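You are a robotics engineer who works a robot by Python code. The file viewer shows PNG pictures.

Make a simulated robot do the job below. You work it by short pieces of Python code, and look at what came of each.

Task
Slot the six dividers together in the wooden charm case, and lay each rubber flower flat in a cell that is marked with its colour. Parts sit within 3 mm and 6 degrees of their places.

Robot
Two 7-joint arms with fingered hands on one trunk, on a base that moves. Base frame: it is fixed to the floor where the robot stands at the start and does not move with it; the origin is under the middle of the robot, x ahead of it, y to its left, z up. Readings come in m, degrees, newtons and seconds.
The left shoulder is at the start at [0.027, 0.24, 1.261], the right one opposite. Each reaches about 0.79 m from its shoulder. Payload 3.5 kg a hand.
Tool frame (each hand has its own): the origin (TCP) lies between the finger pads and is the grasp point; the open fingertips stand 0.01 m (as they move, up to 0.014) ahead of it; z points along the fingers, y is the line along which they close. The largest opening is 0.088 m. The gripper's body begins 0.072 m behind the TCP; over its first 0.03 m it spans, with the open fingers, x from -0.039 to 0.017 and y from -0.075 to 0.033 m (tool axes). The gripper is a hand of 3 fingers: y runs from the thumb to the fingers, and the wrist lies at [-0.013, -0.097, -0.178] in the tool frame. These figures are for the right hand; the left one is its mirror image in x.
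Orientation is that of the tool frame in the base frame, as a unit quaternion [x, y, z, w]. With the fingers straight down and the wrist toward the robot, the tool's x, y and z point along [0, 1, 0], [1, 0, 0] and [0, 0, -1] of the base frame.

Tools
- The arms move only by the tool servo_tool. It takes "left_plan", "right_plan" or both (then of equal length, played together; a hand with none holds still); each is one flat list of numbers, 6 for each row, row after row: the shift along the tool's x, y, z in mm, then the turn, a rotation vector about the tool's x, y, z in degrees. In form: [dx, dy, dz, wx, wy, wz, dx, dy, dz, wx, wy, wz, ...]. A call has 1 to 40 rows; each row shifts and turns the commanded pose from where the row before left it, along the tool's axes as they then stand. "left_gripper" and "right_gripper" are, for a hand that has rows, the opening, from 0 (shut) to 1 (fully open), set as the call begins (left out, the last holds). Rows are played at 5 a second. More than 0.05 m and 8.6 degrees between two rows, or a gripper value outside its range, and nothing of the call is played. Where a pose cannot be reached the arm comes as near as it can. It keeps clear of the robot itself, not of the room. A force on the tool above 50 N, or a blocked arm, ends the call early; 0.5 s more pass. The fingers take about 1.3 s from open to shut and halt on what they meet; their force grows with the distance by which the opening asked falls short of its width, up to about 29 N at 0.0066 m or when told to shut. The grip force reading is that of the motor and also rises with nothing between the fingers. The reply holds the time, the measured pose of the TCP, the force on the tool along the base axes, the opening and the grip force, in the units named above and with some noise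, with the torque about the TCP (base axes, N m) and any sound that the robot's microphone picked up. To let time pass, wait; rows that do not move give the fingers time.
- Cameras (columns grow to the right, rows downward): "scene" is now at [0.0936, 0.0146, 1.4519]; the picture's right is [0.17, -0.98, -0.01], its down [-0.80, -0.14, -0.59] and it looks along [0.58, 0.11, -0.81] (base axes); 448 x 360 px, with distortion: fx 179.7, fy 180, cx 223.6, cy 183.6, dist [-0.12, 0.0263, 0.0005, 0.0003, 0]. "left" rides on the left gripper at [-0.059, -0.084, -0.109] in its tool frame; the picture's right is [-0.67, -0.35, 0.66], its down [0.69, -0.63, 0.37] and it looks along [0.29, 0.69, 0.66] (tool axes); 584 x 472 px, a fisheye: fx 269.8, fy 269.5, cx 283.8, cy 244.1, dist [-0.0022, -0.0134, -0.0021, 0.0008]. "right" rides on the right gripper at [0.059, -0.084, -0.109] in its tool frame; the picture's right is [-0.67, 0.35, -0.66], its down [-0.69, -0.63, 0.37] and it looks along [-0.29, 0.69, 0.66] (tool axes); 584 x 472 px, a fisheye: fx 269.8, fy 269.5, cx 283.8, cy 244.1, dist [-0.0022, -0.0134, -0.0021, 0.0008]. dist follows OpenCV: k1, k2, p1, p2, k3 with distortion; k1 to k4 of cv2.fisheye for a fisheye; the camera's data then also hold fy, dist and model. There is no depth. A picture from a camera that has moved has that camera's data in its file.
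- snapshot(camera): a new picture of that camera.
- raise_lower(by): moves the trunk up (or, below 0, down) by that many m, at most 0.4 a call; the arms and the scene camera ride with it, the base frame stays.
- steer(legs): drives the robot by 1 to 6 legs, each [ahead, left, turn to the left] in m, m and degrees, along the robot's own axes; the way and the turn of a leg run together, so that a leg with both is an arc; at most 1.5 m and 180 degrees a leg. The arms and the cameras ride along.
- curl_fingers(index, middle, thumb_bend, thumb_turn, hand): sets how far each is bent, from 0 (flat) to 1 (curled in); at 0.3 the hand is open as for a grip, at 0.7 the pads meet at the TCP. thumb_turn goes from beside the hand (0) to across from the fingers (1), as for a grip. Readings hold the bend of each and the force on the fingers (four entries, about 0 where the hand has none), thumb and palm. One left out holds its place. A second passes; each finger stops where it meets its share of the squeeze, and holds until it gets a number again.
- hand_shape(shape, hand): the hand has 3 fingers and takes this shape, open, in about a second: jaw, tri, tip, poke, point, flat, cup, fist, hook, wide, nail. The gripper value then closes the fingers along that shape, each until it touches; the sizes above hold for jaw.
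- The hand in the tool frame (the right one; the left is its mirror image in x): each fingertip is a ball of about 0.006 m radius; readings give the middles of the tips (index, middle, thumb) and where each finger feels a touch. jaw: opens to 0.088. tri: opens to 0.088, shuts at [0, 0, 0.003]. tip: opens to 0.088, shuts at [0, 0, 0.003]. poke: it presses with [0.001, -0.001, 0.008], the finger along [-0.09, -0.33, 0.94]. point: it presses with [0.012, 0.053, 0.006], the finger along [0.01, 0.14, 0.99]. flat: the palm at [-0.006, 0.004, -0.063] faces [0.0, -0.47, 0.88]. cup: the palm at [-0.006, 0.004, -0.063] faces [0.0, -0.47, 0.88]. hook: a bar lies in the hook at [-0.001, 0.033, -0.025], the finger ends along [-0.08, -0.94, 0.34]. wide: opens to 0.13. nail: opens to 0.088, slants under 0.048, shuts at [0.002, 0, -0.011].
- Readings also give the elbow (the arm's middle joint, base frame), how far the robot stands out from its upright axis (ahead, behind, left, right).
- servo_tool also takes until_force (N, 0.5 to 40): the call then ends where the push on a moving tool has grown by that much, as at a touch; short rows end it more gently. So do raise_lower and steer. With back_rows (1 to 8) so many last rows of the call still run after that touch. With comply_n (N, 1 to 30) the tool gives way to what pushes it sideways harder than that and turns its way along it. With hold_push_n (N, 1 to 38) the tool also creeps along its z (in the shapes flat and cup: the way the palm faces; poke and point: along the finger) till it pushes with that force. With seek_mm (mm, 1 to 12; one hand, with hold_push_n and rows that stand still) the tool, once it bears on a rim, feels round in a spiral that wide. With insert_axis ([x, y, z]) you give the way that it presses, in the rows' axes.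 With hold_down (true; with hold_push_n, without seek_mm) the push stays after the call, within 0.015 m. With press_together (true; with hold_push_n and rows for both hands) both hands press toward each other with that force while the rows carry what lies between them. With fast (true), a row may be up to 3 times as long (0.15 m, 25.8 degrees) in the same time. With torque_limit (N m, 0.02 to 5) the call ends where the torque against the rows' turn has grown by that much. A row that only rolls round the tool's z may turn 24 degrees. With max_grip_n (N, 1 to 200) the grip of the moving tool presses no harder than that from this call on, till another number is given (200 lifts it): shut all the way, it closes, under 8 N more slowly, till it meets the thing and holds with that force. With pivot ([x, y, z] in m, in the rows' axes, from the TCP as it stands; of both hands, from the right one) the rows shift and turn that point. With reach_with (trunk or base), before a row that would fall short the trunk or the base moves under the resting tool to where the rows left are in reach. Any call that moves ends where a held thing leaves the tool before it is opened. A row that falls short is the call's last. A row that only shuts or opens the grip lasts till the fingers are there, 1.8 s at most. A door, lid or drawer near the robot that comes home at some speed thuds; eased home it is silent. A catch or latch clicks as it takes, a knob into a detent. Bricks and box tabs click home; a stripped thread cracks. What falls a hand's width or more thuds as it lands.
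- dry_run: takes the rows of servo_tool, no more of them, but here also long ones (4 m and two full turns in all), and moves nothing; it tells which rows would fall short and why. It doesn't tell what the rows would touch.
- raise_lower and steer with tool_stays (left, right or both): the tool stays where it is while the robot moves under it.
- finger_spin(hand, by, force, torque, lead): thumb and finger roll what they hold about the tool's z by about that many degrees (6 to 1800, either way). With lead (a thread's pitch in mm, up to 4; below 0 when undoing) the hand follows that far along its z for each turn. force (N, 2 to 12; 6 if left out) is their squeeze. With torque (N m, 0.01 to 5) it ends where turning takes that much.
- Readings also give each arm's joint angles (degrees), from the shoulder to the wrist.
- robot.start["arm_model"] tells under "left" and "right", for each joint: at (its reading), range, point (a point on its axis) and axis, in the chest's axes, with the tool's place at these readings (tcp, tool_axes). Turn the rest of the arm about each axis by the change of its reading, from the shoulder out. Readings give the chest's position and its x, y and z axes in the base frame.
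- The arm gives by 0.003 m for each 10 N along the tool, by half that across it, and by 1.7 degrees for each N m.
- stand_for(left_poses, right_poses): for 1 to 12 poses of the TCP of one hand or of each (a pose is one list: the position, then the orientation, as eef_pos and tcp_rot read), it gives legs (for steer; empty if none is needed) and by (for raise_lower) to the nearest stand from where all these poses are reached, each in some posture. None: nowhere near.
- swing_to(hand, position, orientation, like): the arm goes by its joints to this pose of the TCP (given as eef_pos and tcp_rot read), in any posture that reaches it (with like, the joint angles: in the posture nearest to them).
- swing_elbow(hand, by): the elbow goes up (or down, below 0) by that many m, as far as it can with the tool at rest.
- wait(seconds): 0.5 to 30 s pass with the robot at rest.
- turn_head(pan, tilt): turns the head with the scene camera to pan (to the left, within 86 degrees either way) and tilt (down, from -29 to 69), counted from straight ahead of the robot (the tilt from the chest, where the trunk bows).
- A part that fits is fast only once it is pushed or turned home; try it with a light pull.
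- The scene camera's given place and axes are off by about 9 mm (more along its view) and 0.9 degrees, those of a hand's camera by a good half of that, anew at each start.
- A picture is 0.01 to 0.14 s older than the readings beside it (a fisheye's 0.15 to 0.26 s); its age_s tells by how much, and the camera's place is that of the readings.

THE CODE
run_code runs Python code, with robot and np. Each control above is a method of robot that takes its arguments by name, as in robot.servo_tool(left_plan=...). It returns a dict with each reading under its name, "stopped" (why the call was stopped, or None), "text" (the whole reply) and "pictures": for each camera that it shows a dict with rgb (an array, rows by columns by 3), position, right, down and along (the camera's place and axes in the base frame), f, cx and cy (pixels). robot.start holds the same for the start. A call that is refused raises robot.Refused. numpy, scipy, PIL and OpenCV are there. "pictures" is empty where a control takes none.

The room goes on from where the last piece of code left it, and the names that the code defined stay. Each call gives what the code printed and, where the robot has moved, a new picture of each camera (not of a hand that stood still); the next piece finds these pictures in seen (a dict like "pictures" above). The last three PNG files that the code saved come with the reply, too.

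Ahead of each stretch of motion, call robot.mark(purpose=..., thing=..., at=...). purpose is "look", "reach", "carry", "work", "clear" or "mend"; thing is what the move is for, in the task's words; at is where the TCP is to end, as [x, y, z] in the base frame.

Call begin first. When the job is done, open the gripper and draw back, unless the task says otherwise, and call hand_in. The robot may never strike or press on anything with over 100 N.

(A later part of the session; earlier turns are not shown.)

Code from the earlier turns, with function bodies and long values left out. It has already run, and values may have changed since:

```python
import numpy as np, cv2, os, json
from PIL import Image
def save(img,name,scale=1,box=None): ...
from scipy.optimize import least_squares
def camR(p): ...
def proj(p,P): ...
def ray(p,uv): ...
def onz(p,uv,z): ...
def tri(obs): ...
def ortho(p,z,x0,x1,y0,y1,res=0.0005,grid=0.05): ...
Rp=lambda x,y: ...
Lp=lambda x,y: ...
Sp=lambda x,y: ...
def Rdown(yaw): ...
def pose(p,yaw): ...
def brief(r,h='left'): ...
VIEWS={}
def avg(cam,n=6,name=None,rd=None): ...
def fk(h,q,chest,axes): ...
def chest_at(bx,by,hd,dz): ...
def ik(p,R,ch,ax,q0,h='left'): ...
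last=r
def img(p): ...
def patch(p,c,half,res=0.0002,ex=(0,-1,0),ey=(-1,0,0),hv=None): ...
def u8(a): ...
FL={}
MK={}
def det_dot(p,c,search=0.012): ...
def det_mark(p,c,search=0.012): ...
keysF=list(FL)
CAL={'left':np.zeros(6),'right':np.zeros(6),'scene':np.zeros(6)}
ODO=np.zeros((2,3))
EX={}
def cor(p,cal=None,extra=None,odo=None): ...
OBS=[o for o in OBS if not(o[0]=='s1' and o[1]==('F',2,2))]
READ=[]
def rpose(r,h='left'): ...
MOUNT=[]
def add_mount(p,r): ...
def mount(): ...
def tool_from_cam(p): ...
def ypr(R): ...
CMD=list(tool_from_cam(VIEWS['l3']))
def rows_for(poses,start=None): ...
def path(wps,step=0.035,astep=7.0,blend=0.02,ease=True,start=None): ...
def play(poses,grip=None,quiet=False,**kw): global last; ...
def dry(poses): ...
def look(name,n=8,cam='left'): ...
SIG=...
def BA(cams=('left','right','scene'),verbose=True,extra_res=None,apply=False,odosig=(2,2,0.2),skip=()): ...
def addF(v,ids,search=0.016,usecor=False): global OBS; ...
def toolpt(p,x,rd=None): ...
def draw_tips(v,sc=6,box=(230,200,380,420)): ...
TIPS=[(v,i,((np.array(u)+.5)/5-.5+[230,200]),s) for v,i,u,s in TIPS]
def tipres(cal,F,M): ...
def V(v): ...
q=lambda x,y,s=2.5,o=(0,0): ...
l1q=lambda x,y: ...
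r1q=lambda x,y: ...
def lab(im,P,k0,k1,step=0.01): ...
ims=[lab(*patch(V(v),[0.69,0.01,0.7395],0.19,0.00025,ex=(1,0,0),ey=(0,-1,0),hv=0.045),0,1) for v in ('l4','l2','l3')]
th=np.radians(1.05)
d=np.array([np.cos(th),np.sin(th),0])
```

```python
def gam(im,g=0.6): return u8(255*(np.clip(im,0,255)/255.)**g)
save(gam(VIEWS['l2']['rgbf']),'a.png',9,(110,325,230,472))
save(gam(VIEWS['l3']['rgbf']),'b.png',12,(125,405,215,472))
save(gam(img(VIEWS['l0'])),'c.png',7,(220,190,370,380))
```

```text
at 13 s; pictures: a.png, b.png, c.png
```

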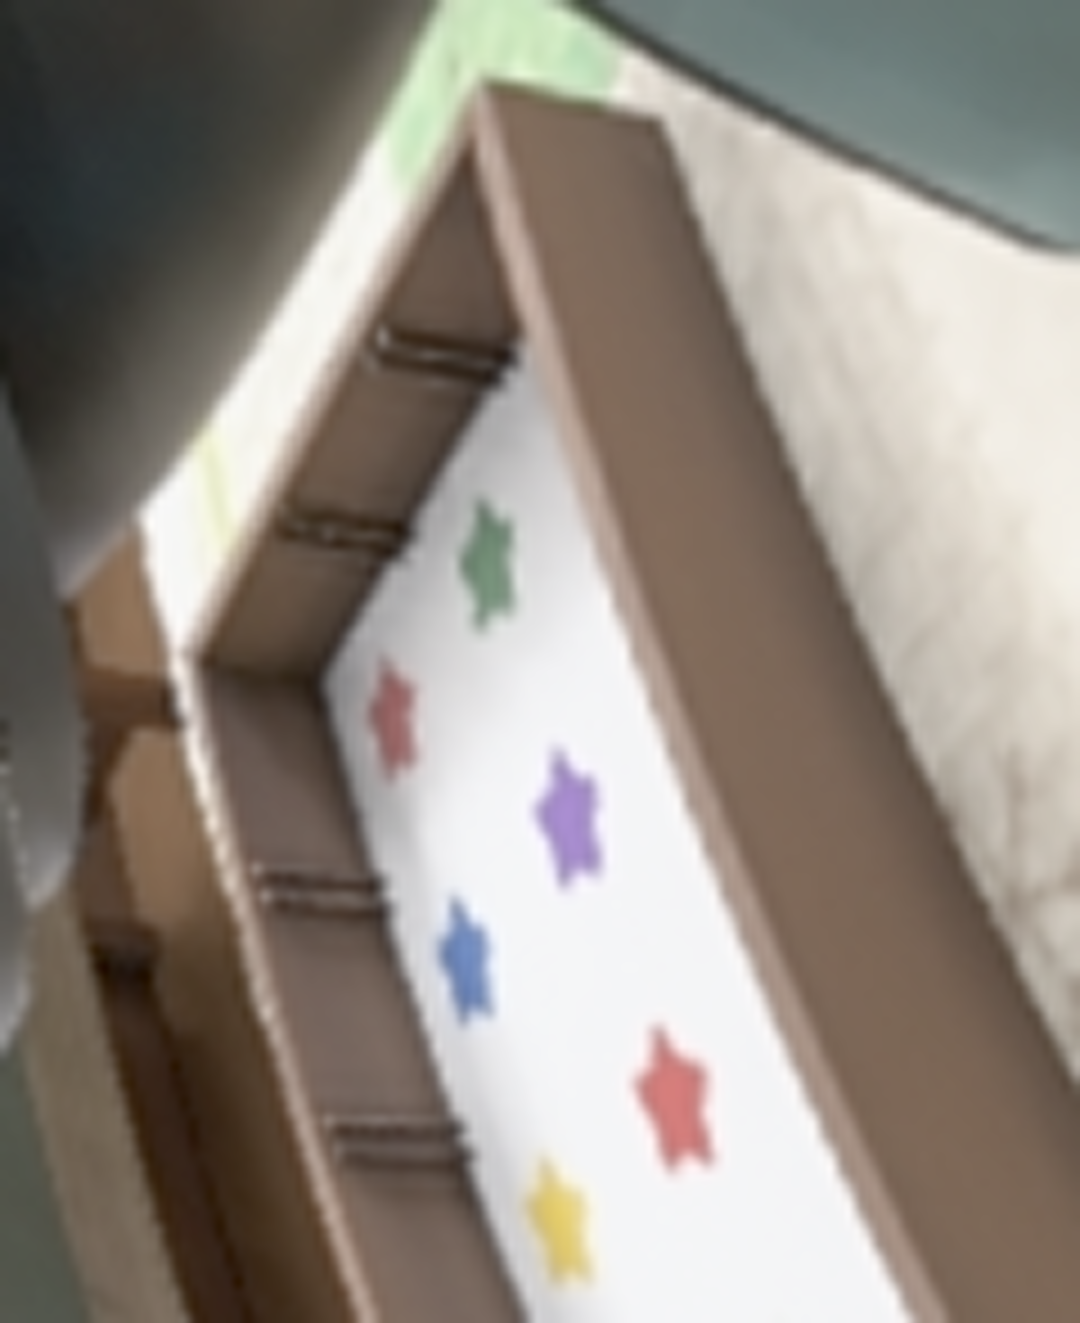

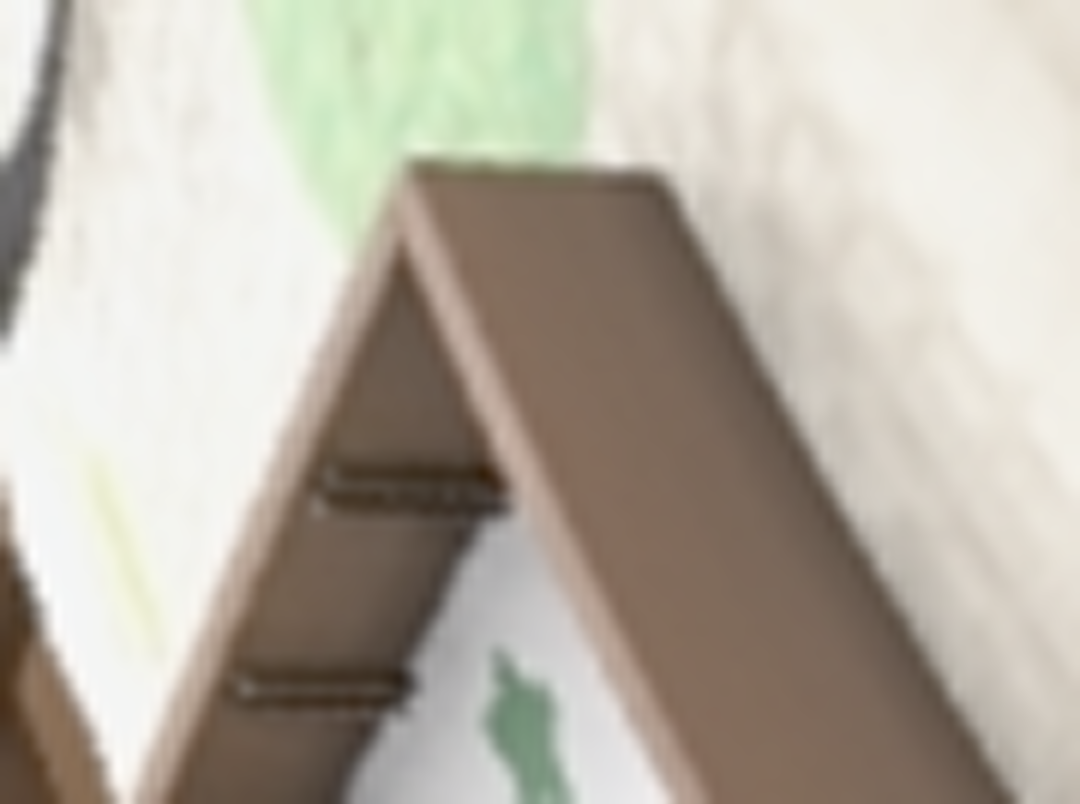

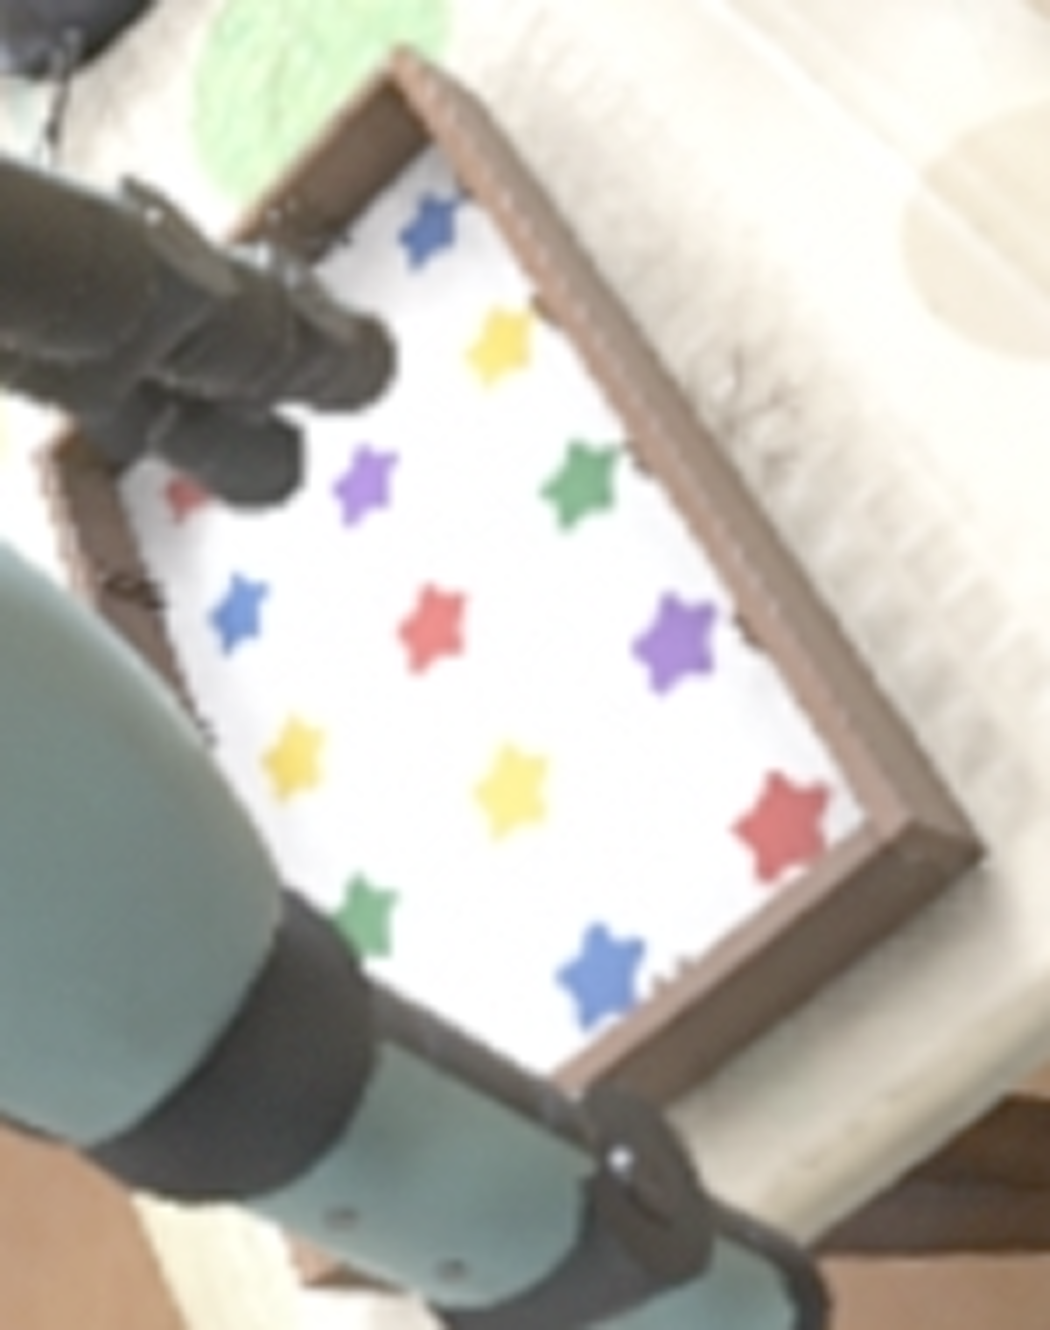

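```python
def play(poses,grip=None,quiet=False,settle=0,sync=True,**kw):
    global last
    poses=list(poses)+[poses[-1]]*settle
    a=dict(left_plan=rows_for(poses),**kw)
    if grip is not None: a['left_gripper']=float(grip)
    r=robot.servo_tool(**a); last=r
    pic=robot.snapshot(camera='left')['pictures']['left']; add_mount(pic,r); act=tool_from_cam(pic)
    if sync or r['stopped']: CMD[:]=act
    else: CMD[:]=[np.asarray(poses[-1][0],float),poses[-1][1]]
    globals()['ACT']=act; READ.append(r)
    if not quiet:
        print('t',r['time'],'act',(act[0]*1e3).round(1),ypr(act[1]).round(2),'err',((act[0]-poses[-1][0])*1e3).round(1),'rd-act',((rpose(r)[0]-act[0])*1e3).round(1),'F',r['left_ft_force'],'w',r['left_width'],'g',r['left_grip_force'],'stop',r['stopped'])
        known=('time','left_','right_','trunk','robot x','stands','chest','head','stops so far','left joints allow')
        ex=[l for l in r['text'].split('\n') if not l.startswith(known)]
        if ex: print('   ',ex)
    return r
CMD[:]=tool_from_cam(VIEWS['l4']); print(CMD[0],ypr(CMD[1]))
robot.mark(purpose="reach",thing="first long divider",at=[0.691,-0.0269,0.734])
r=play(path([([0.691,-0.0269,0.753],Rdown(-89))],step=0.012),grip=0.115,settle=2)
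print(r['left_fingertips'])
look('l5'); addF('l5',[0,1,2,3,4,5,6,7,8],0.005,True)
res=BA(apply=True,extra_res=tipres)
save(VIEWS['l5']['rgb'],'l.png',2.5)
ims=[lab(*patch(V(v),[0.69,0.0,0.7395],0.19,0.00025,ex=(1,0,0),ey=(0,-1,0),hv=0.055),0,1) for v in ('l4','l5')]
Image.fromarray(np.concatenate(ims,0)).save('a.png')
```

```text
[ 0.69153992 -0.02274655  0.78442381] [-89.72473391  -0.0315237   -0.0326715 ]
t 13.8 act [690.1 -27.2 754.3] [-89.38  -0.2   -0.16] err [-0.9 -0.3  1.3] rd-act [ 0.   0.4 -1.3] F [-0.2, 0.4, -0.3] w 0.0081 g 0.1 stop None
[[-0.0044, 0.011, 0.0041], [0.0089, 0.0113, 0.0039], [0.0001, -0.0108, 0.0027]]
l5 [(0, 6.3), (1, 6.4), (2, 6.4), (3, 6.3), (4, 6.3), (5, 6.4), (7, 6.3), (8, 6.2)]
cost 85.7 582
l0 20 rms 0.06 [ 0.01 -0.01 -0.01  0.    0.   -0.01]
l1 7 rms 0.03 [ 0.34  0.14 -0.23  0.01 -0.01  0.07]
l2 16 rms 0.05 [-1.27 -0.32  0.89  0.03 -0.03 -0.16]
l3 14 rms 0.04 [ 4.97 -0.11 -2.93  0.12  0.29 -0.07]
l4 9 rms 0.06 [ 0.47  0.61 -0.28 -0.05 -0.06 -0.06]
l5 8 rms 0.07 [-0.1  -0.05  0.09  0.    0.03  0.02]
r0 22 rms 0.06 [-0.03 -0.01  0.03 -0.01 -0.    0.01]
r1 14 rms 0.06 [ 2.3  -0.36 -1.65  0.14 -0.   -0.1 ]
r2 14 rms 0.03 [ 1.21 -0.01  0.13 -0.02 -0.07  0.03]
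r3 9 rms 0.02 [ 7.6   0.64 -3.05 -0.09  0.34 -0.14]
r4 9 rms 0.03 [ 0.12  0.11 -0.06  0.02  0.   -0.01]
s0 12 rms 0.07 [-0.01  0.   -0.    0.    0.    0.  ]
s1 17 rms 0.05 [ 0.04  0.17 -0.11  0.04  0.01  0.04]
s2 23 rms 0.05 [-0.08  0.14  0.39 -0.01 -0.04 -0.01]
s3 19 rms 0.05 [ 0.06 -0.34  0.27  0.   -0.   -0.03]
s4 12 rms 0.05 [-0.03 -0.09  0.02 -0.02  0.   -0.02]
left [ 1.12 -3.34 -3.31 -0.29 -0.04  0.02] [0.28 0.46 0.7  0.12 0.08 0.12]
right [-0.08 -6.33 -0.08  0.49  0.16  0.18] [0.96 0.62 1.02 0.12 0.08 0.13]
scene [ 5.68  2.02 17.09 -0.29  0.55 -0.22] [1.27 0.92 1.12 0.06 0.11 0.16]
odo [[1.43, 0.86, -0.1], [-0.36, 0.4, -0.05]]
zF 722.13 0.54 F00 [ 0.5653 -0.0794  0.7221] [0.4  0.51] case [662.27 286.74 707.1   -0.26  56.88  57.16] [1.21 0.68 0.69 0.19 0.12 0.16]
at 14 s; pictures: scene, left, l.png, a.png
```

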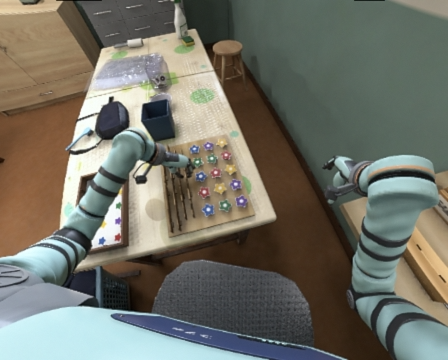

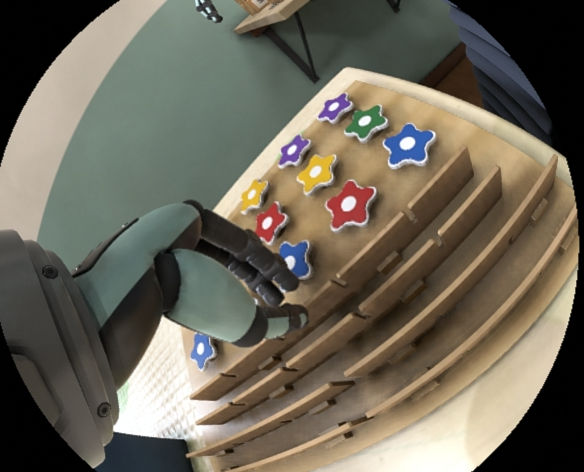

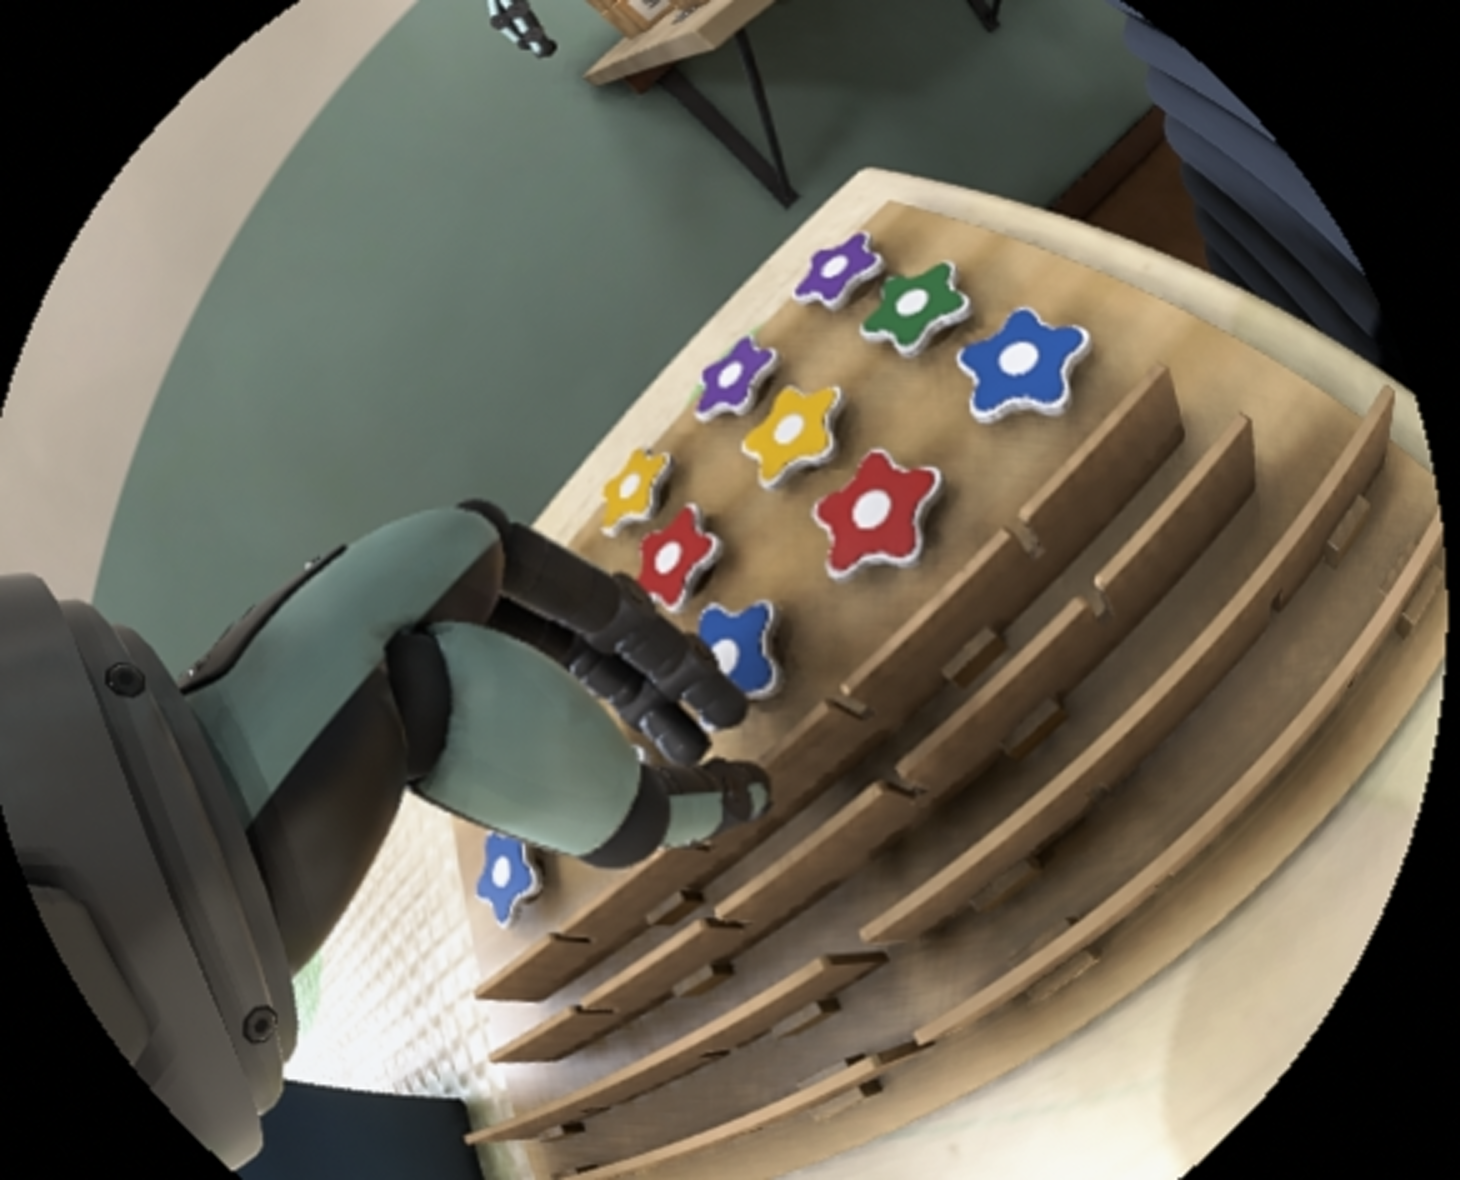

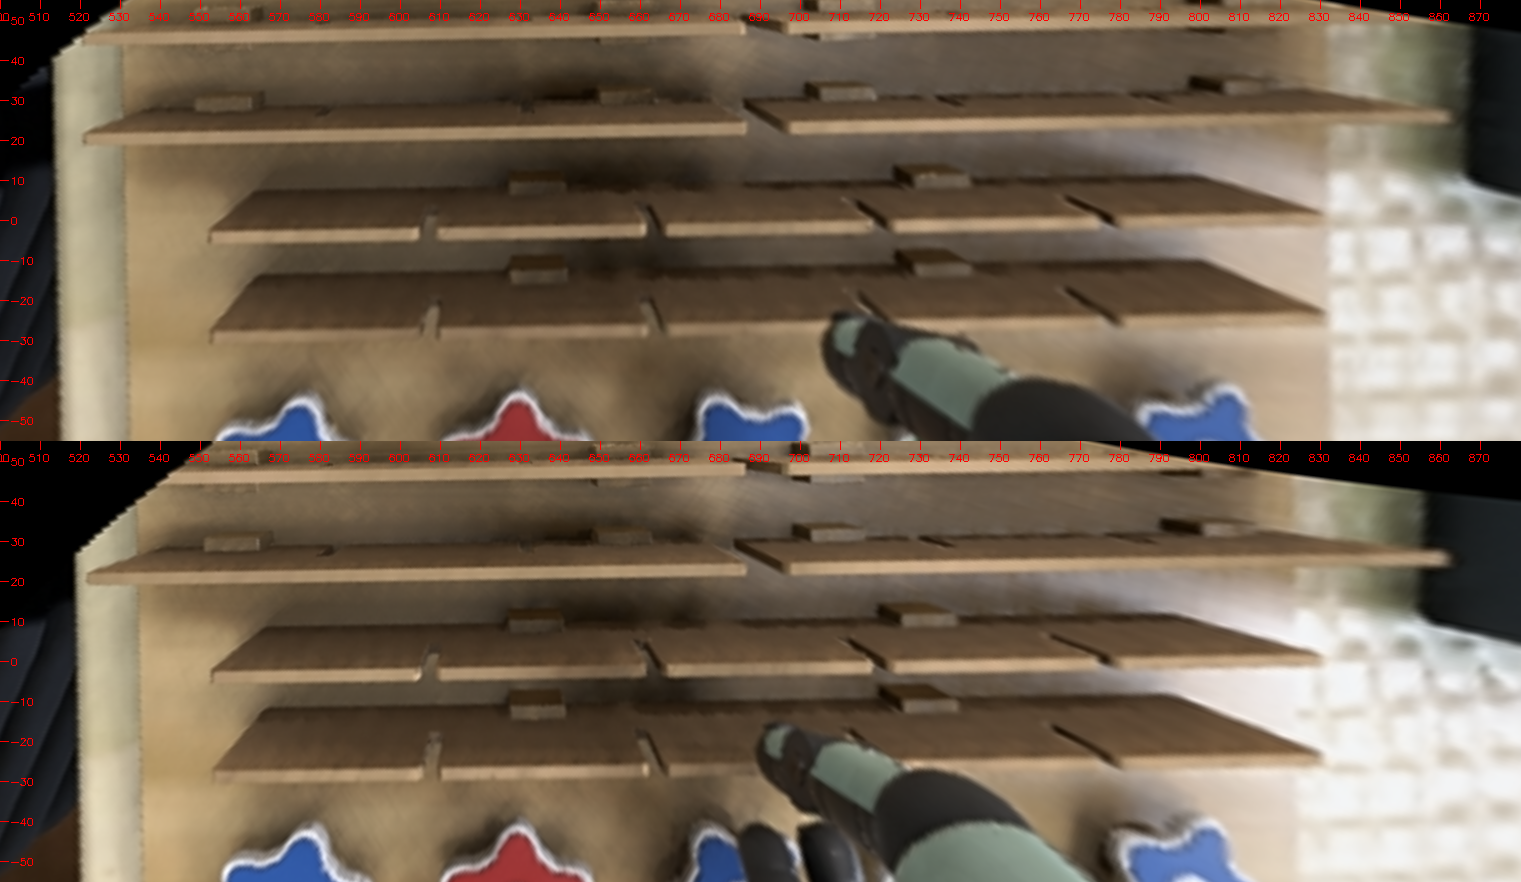

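```python
r=play(path([([0.6915,-0.0268,0.733],Rdown(-89))],step=0.007,ease=False),until_force=4)
if not r['stopped']:
    r=play([tuple(CMD)]*3,grip=0,max_grip_n=14)
    print(r['left_fingertips'],r['left_finger forces'],r['left_torque'])
look('l6'); save(VIEWS['l6']['rgb'],'l.png',2.5)
```

```text
t 15.1 act [693.1 -27.  729.6] [-88.62   0.32  -0.24] err [ 1.6 -0.2 -3.4] rd-act [-0.   0.2  0.7] F [1.2, 0.3, -0.1] w 0.0081 g 0.1 stop None
t 16.1 act [693.3 -27.  729.8] [-88.63   0.34  -0.17] err [ 0.2 -0.   0.2] rd-act [-0.   0.2  0.6] F [0.9, 0.2, -0.1] w 0.0 g 14.3 stop None
[[-0.0074, 0.0045, 0.0043], [0.0086, 0.005, 0.0028], [-0.0008, -0.0056, 0.0017]] [8.6, 4.0, 0.0, 0.1, 12.2, 0.1] [-0.01, -0.01, 0.02]
at 16 s; pictures: scene, left, l.png
```

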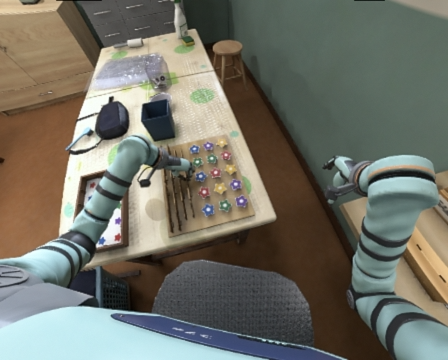

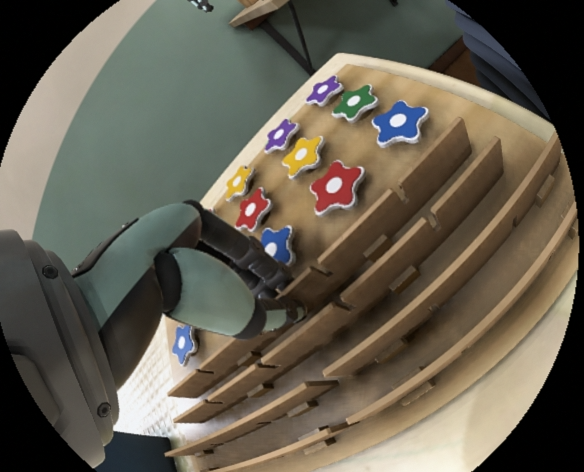

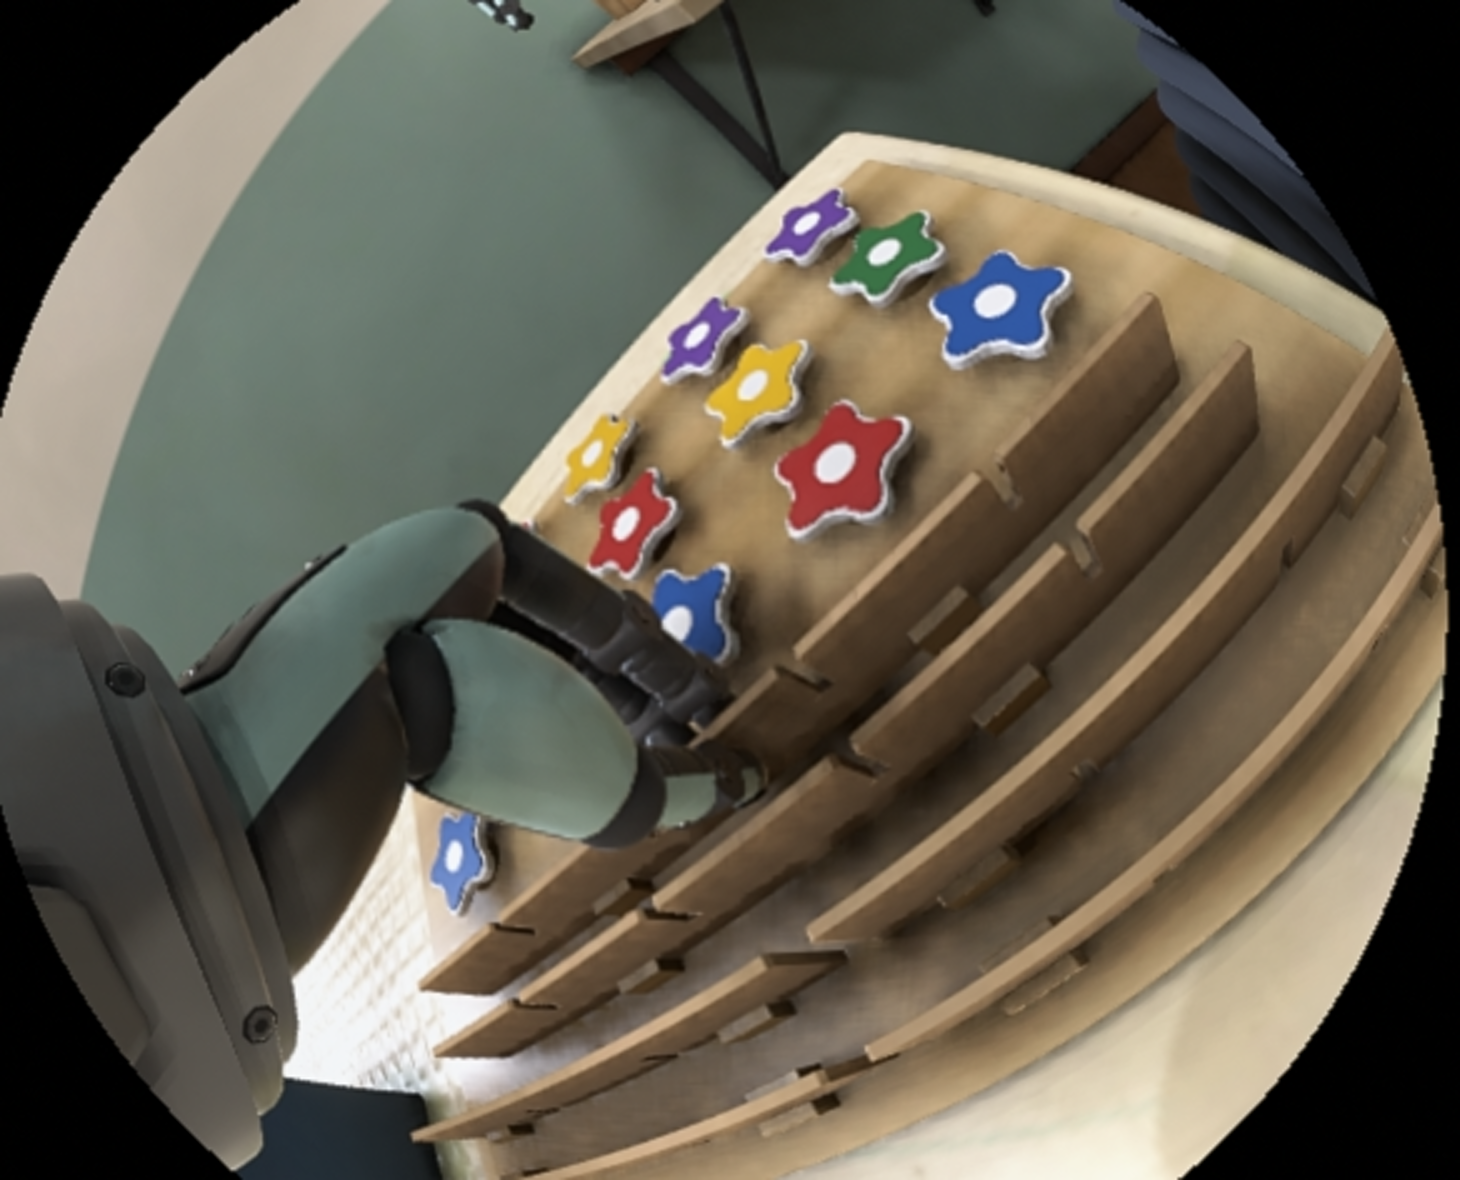

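```python
addF('l6',[0,1,2,3,4,5,7,8],0.005,True)
p0,R0=CMD
robot.mark(purpose="carry",thing="first long divider",at=[0.6635,0.258,0.729])
up=[(p0+[0,0,dz],R0) for dz in (0.004,0.012,0.026,0.042)]
pl=up+path([(p0+[0,0.012,0.052],R0),([0.6635,0.235,0.782],Rdown(-89.9)),([0.6635,0.258,0.774],Rdown(-89.9))],start=up[-1],step=0.032)
dry(pl)
r=play(pl,settle=3)
print(r['left_fingertips'],r['left_finger forces'],r['left_joint angles'])
look('l7',12); look('s7',4,'scene'); save(gam(VIEWS['l7']['rgbf'],0.8),'l.png',2.5)
```

```text
l6 [(0, 6.2), (1, 6.3), (2, 6.3), (3, 6.2), (4, 6.2), (5, 6.3), (7, 6.3), (8, 6.2)]
every row is in reach
left fingertips at the last pose, as now bent (base frame): [[0.656, 0.255, 0.77], [0.672, 0.254, 0.771], [0.662, 0.265, 0.772]]
t 20.0 act [663.9 258.9 773.9] [-90.12  -0.04   0.22] err [ 0.4  0.9 -0.1] rd-act [0.1 1.  1. ] F [0.1, 0.3, 0.0] w 0.0 g 14.0 stop None
[[-0.0049, 0.0038, 0.0034], [0.01, 0.0047, 0.0032], [-0.0008, -0.0056, 0.0017]] [8.9, 4.0, 0.0, 0.0, 13.0, 0.0] [-11.8, 50.3, 28.8, 102.4, 126.0, -108.0, -40.9]
at 20 s; pictures: scene, left, l.png
```

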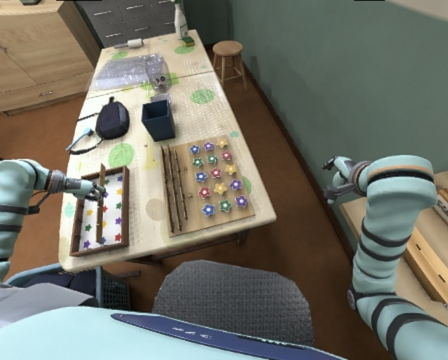

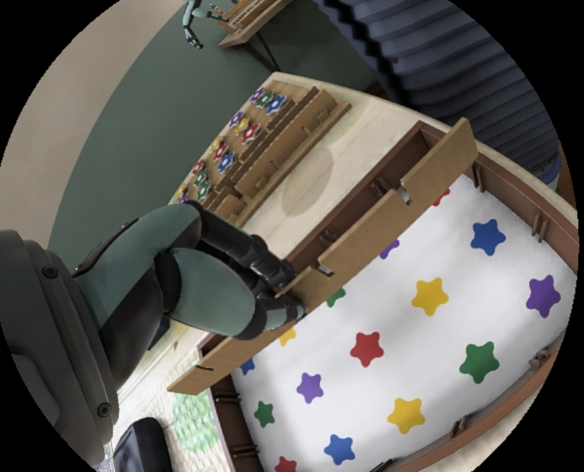

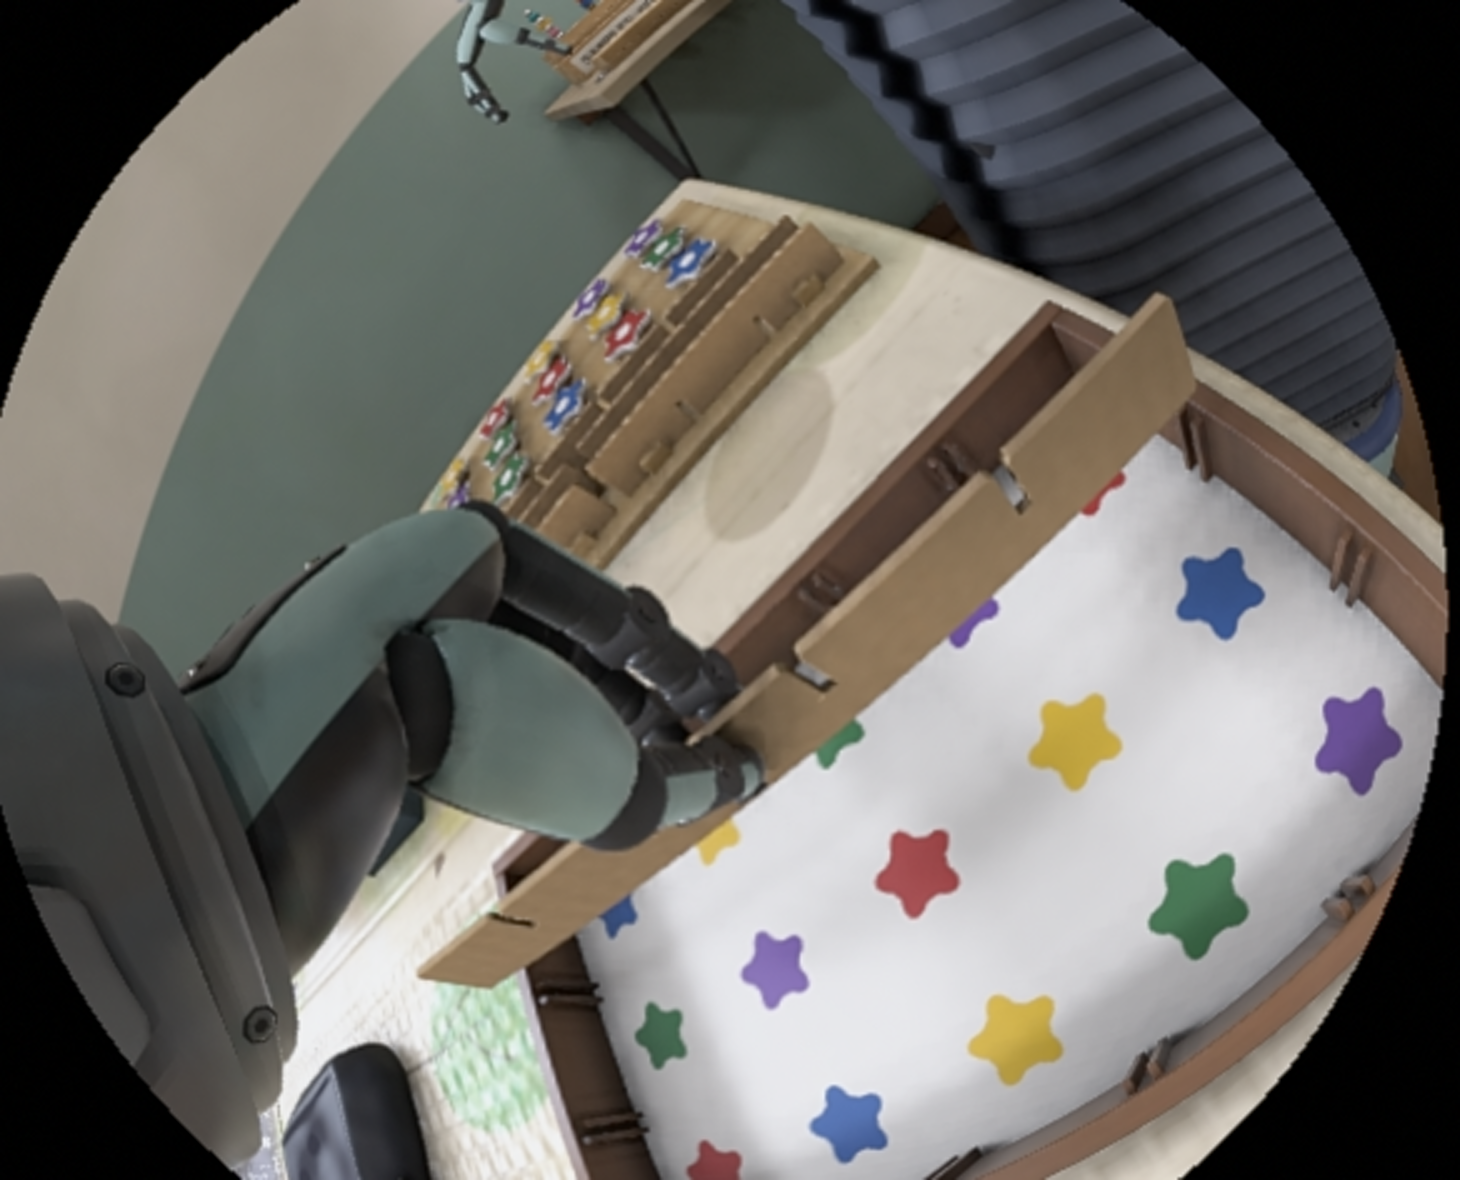

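```python
def addM(v,keys=None,search=0.006,ringmax=0.3):
    global OBS
    OBS=[o for o in OBS if not(o[0]==v and o[1][0]=='M')]; out=[]
    p=cor(VIEWS[v])
    for k in (keys or MK):
        uv=proj(p,MK[k])[0]
        if not(10<uv[0]<574 and 10<uv[1]<460): continue
        d=det_mark(p,MK[k],search)
        if d and d[1]>0.25 and d[3]<ringmax and 9.3<d[2]<12.5: OBS.append((v,('M',)+k,proj(p,d[0])[0])); out.append((k,round(float(d[2]),1),round(d[4],1)))
    print(v,out)
addM('l7')
res=BA(apply=True,extra_res=tipres)
cx,cy,cz,cth=CASE[:4]
Image.fromarray(lab(*(lambda a:(gam(a[0],0.7),a[1]))(patch(V('l7'),[cx/1e3,cy/1e3,cz/1e3],0.18,0.00025,ex=(1,0,0),ey=(0,-1,0),hv=0.11)),0,1)).save('a.png')
Image.fromarray(lab(*(lambda a:(gam(a[0],0.7),a[1]))(patch(V('l7'),[cx/1e3,cy/1e3,0.740],0.18,0.00025,ex=(1,0,0),ey=(0,-1,0),hv=0.11)),0,1)).save('b.png')
```

```text
l7 [((0, 0), 11.6, np.float64(-18.2)), ((0, 1), 11.5, np.float64(-18.1)), ((1, 0), 11.6, np.float64(-18.1)), ((1, 1), 11.5, np.float64(-18.1)), ((2, 0), 11.6, np.float64(-18.1)), ((2, 1), 11.5, np.float64(-18.2)), ((3, 0), 11.6, np.float64(-18.2)), ((3, 1), 11.5, np.float64(-18.3)), ((4, 1), 11.5, np.float64(-18.2))]
cost 140.1 628
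l0 20 rms 0.07 [ 0.04 -0.01 -0.04 -0.01  0.    0.  ]
l1 7 rms 0.03 [ 0.44  0.25 -0.58  0.01  0.01  0.07]
l2 16 rms 0.05 [-1.09 -0.34  0.22 -0.02 -0.03 -0.12]
l3 14 rms 0.03 [ 5.37 -0.24 -3.54  0.08  0.29 -0.01]
l4 9 rms 0.06 [ 0.7   0.41 -0.75 -0.02 -0.04  0.  ]
l5 8 rms 0.09 [ 0.09 -0.14 -0.28  0.05  0.02  0.09]
l6 8 rms 0.06 [-1.08  0.1   1.13 -0.05  0.   -0.19]
l7 9 rms 0.06 [ 0.03  0.04  0.13 -0.01 -0.03 -0.01]
r0 22 rms 0.06 [-0.06 -0.01  0.05 -0.   -0.    0.  ]
r1 14 rms 0.06 [ 2.31 -0.22 -1.94  0.13  0.01 -0.11]
r2 14 rms 0.03 [ 1.26 -0.14  0.02 -0.03 -0.06  0.04]
r3 9 rms 0.02 [ 7.96  0.46 -3.17 -0.11  0.35 -0.1 ]
r4 9 rms 0.03 [ 0.35  0.01 -0.18 -0.01  0.    0.01]
s0 12 rms 0.07 [-0.01  0.   -0.    0.    0.01  0.  ]
s1 17 rms 0.05 [-0.01  0.17 -0.13  0.04  0.02  0.03]
s2 23 rms 0.05 [-0.16  0.11  0.34 -0.01 -0.04 -0.  ]
s3 19 rms 0.05 [ 0.13 -0.43  0.25 -0.01 -0.01  0.  ]
s4 12 rms 0.05 [ 0.01 -0.1   0.04 -0.02 -0.01 -0.01]
left [ 1.37 -3.89 -4.15 -0.18  0.05  0.1 ] [0.24 0.3  0.66 0.06 0.04 0.05]
right [ 1.36 -5.77  0.32  0.36  0.2   0.28] [0.64 0.55 0.85 0.06 0.05 0.06]
scene [ 7.22  2.29 15.56 -0.31  0.64 -0.05] [0.9  0.84 0.99 0.06 0.07 0.07]
odo [[0.03, 0.35, -0.03], [-0.59, 0.22, -0.02]]
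zF 721.51 0.53 F00 [ 0.5651 -0.08    0.7215] [0.38 0.4 ] case [661.28 288.04 706.04   0.03  57.11  57.31] [0.37 0.44 0.5  0.08 0.07 0.08]
at 20 s; pictures: a.png, b.png
```

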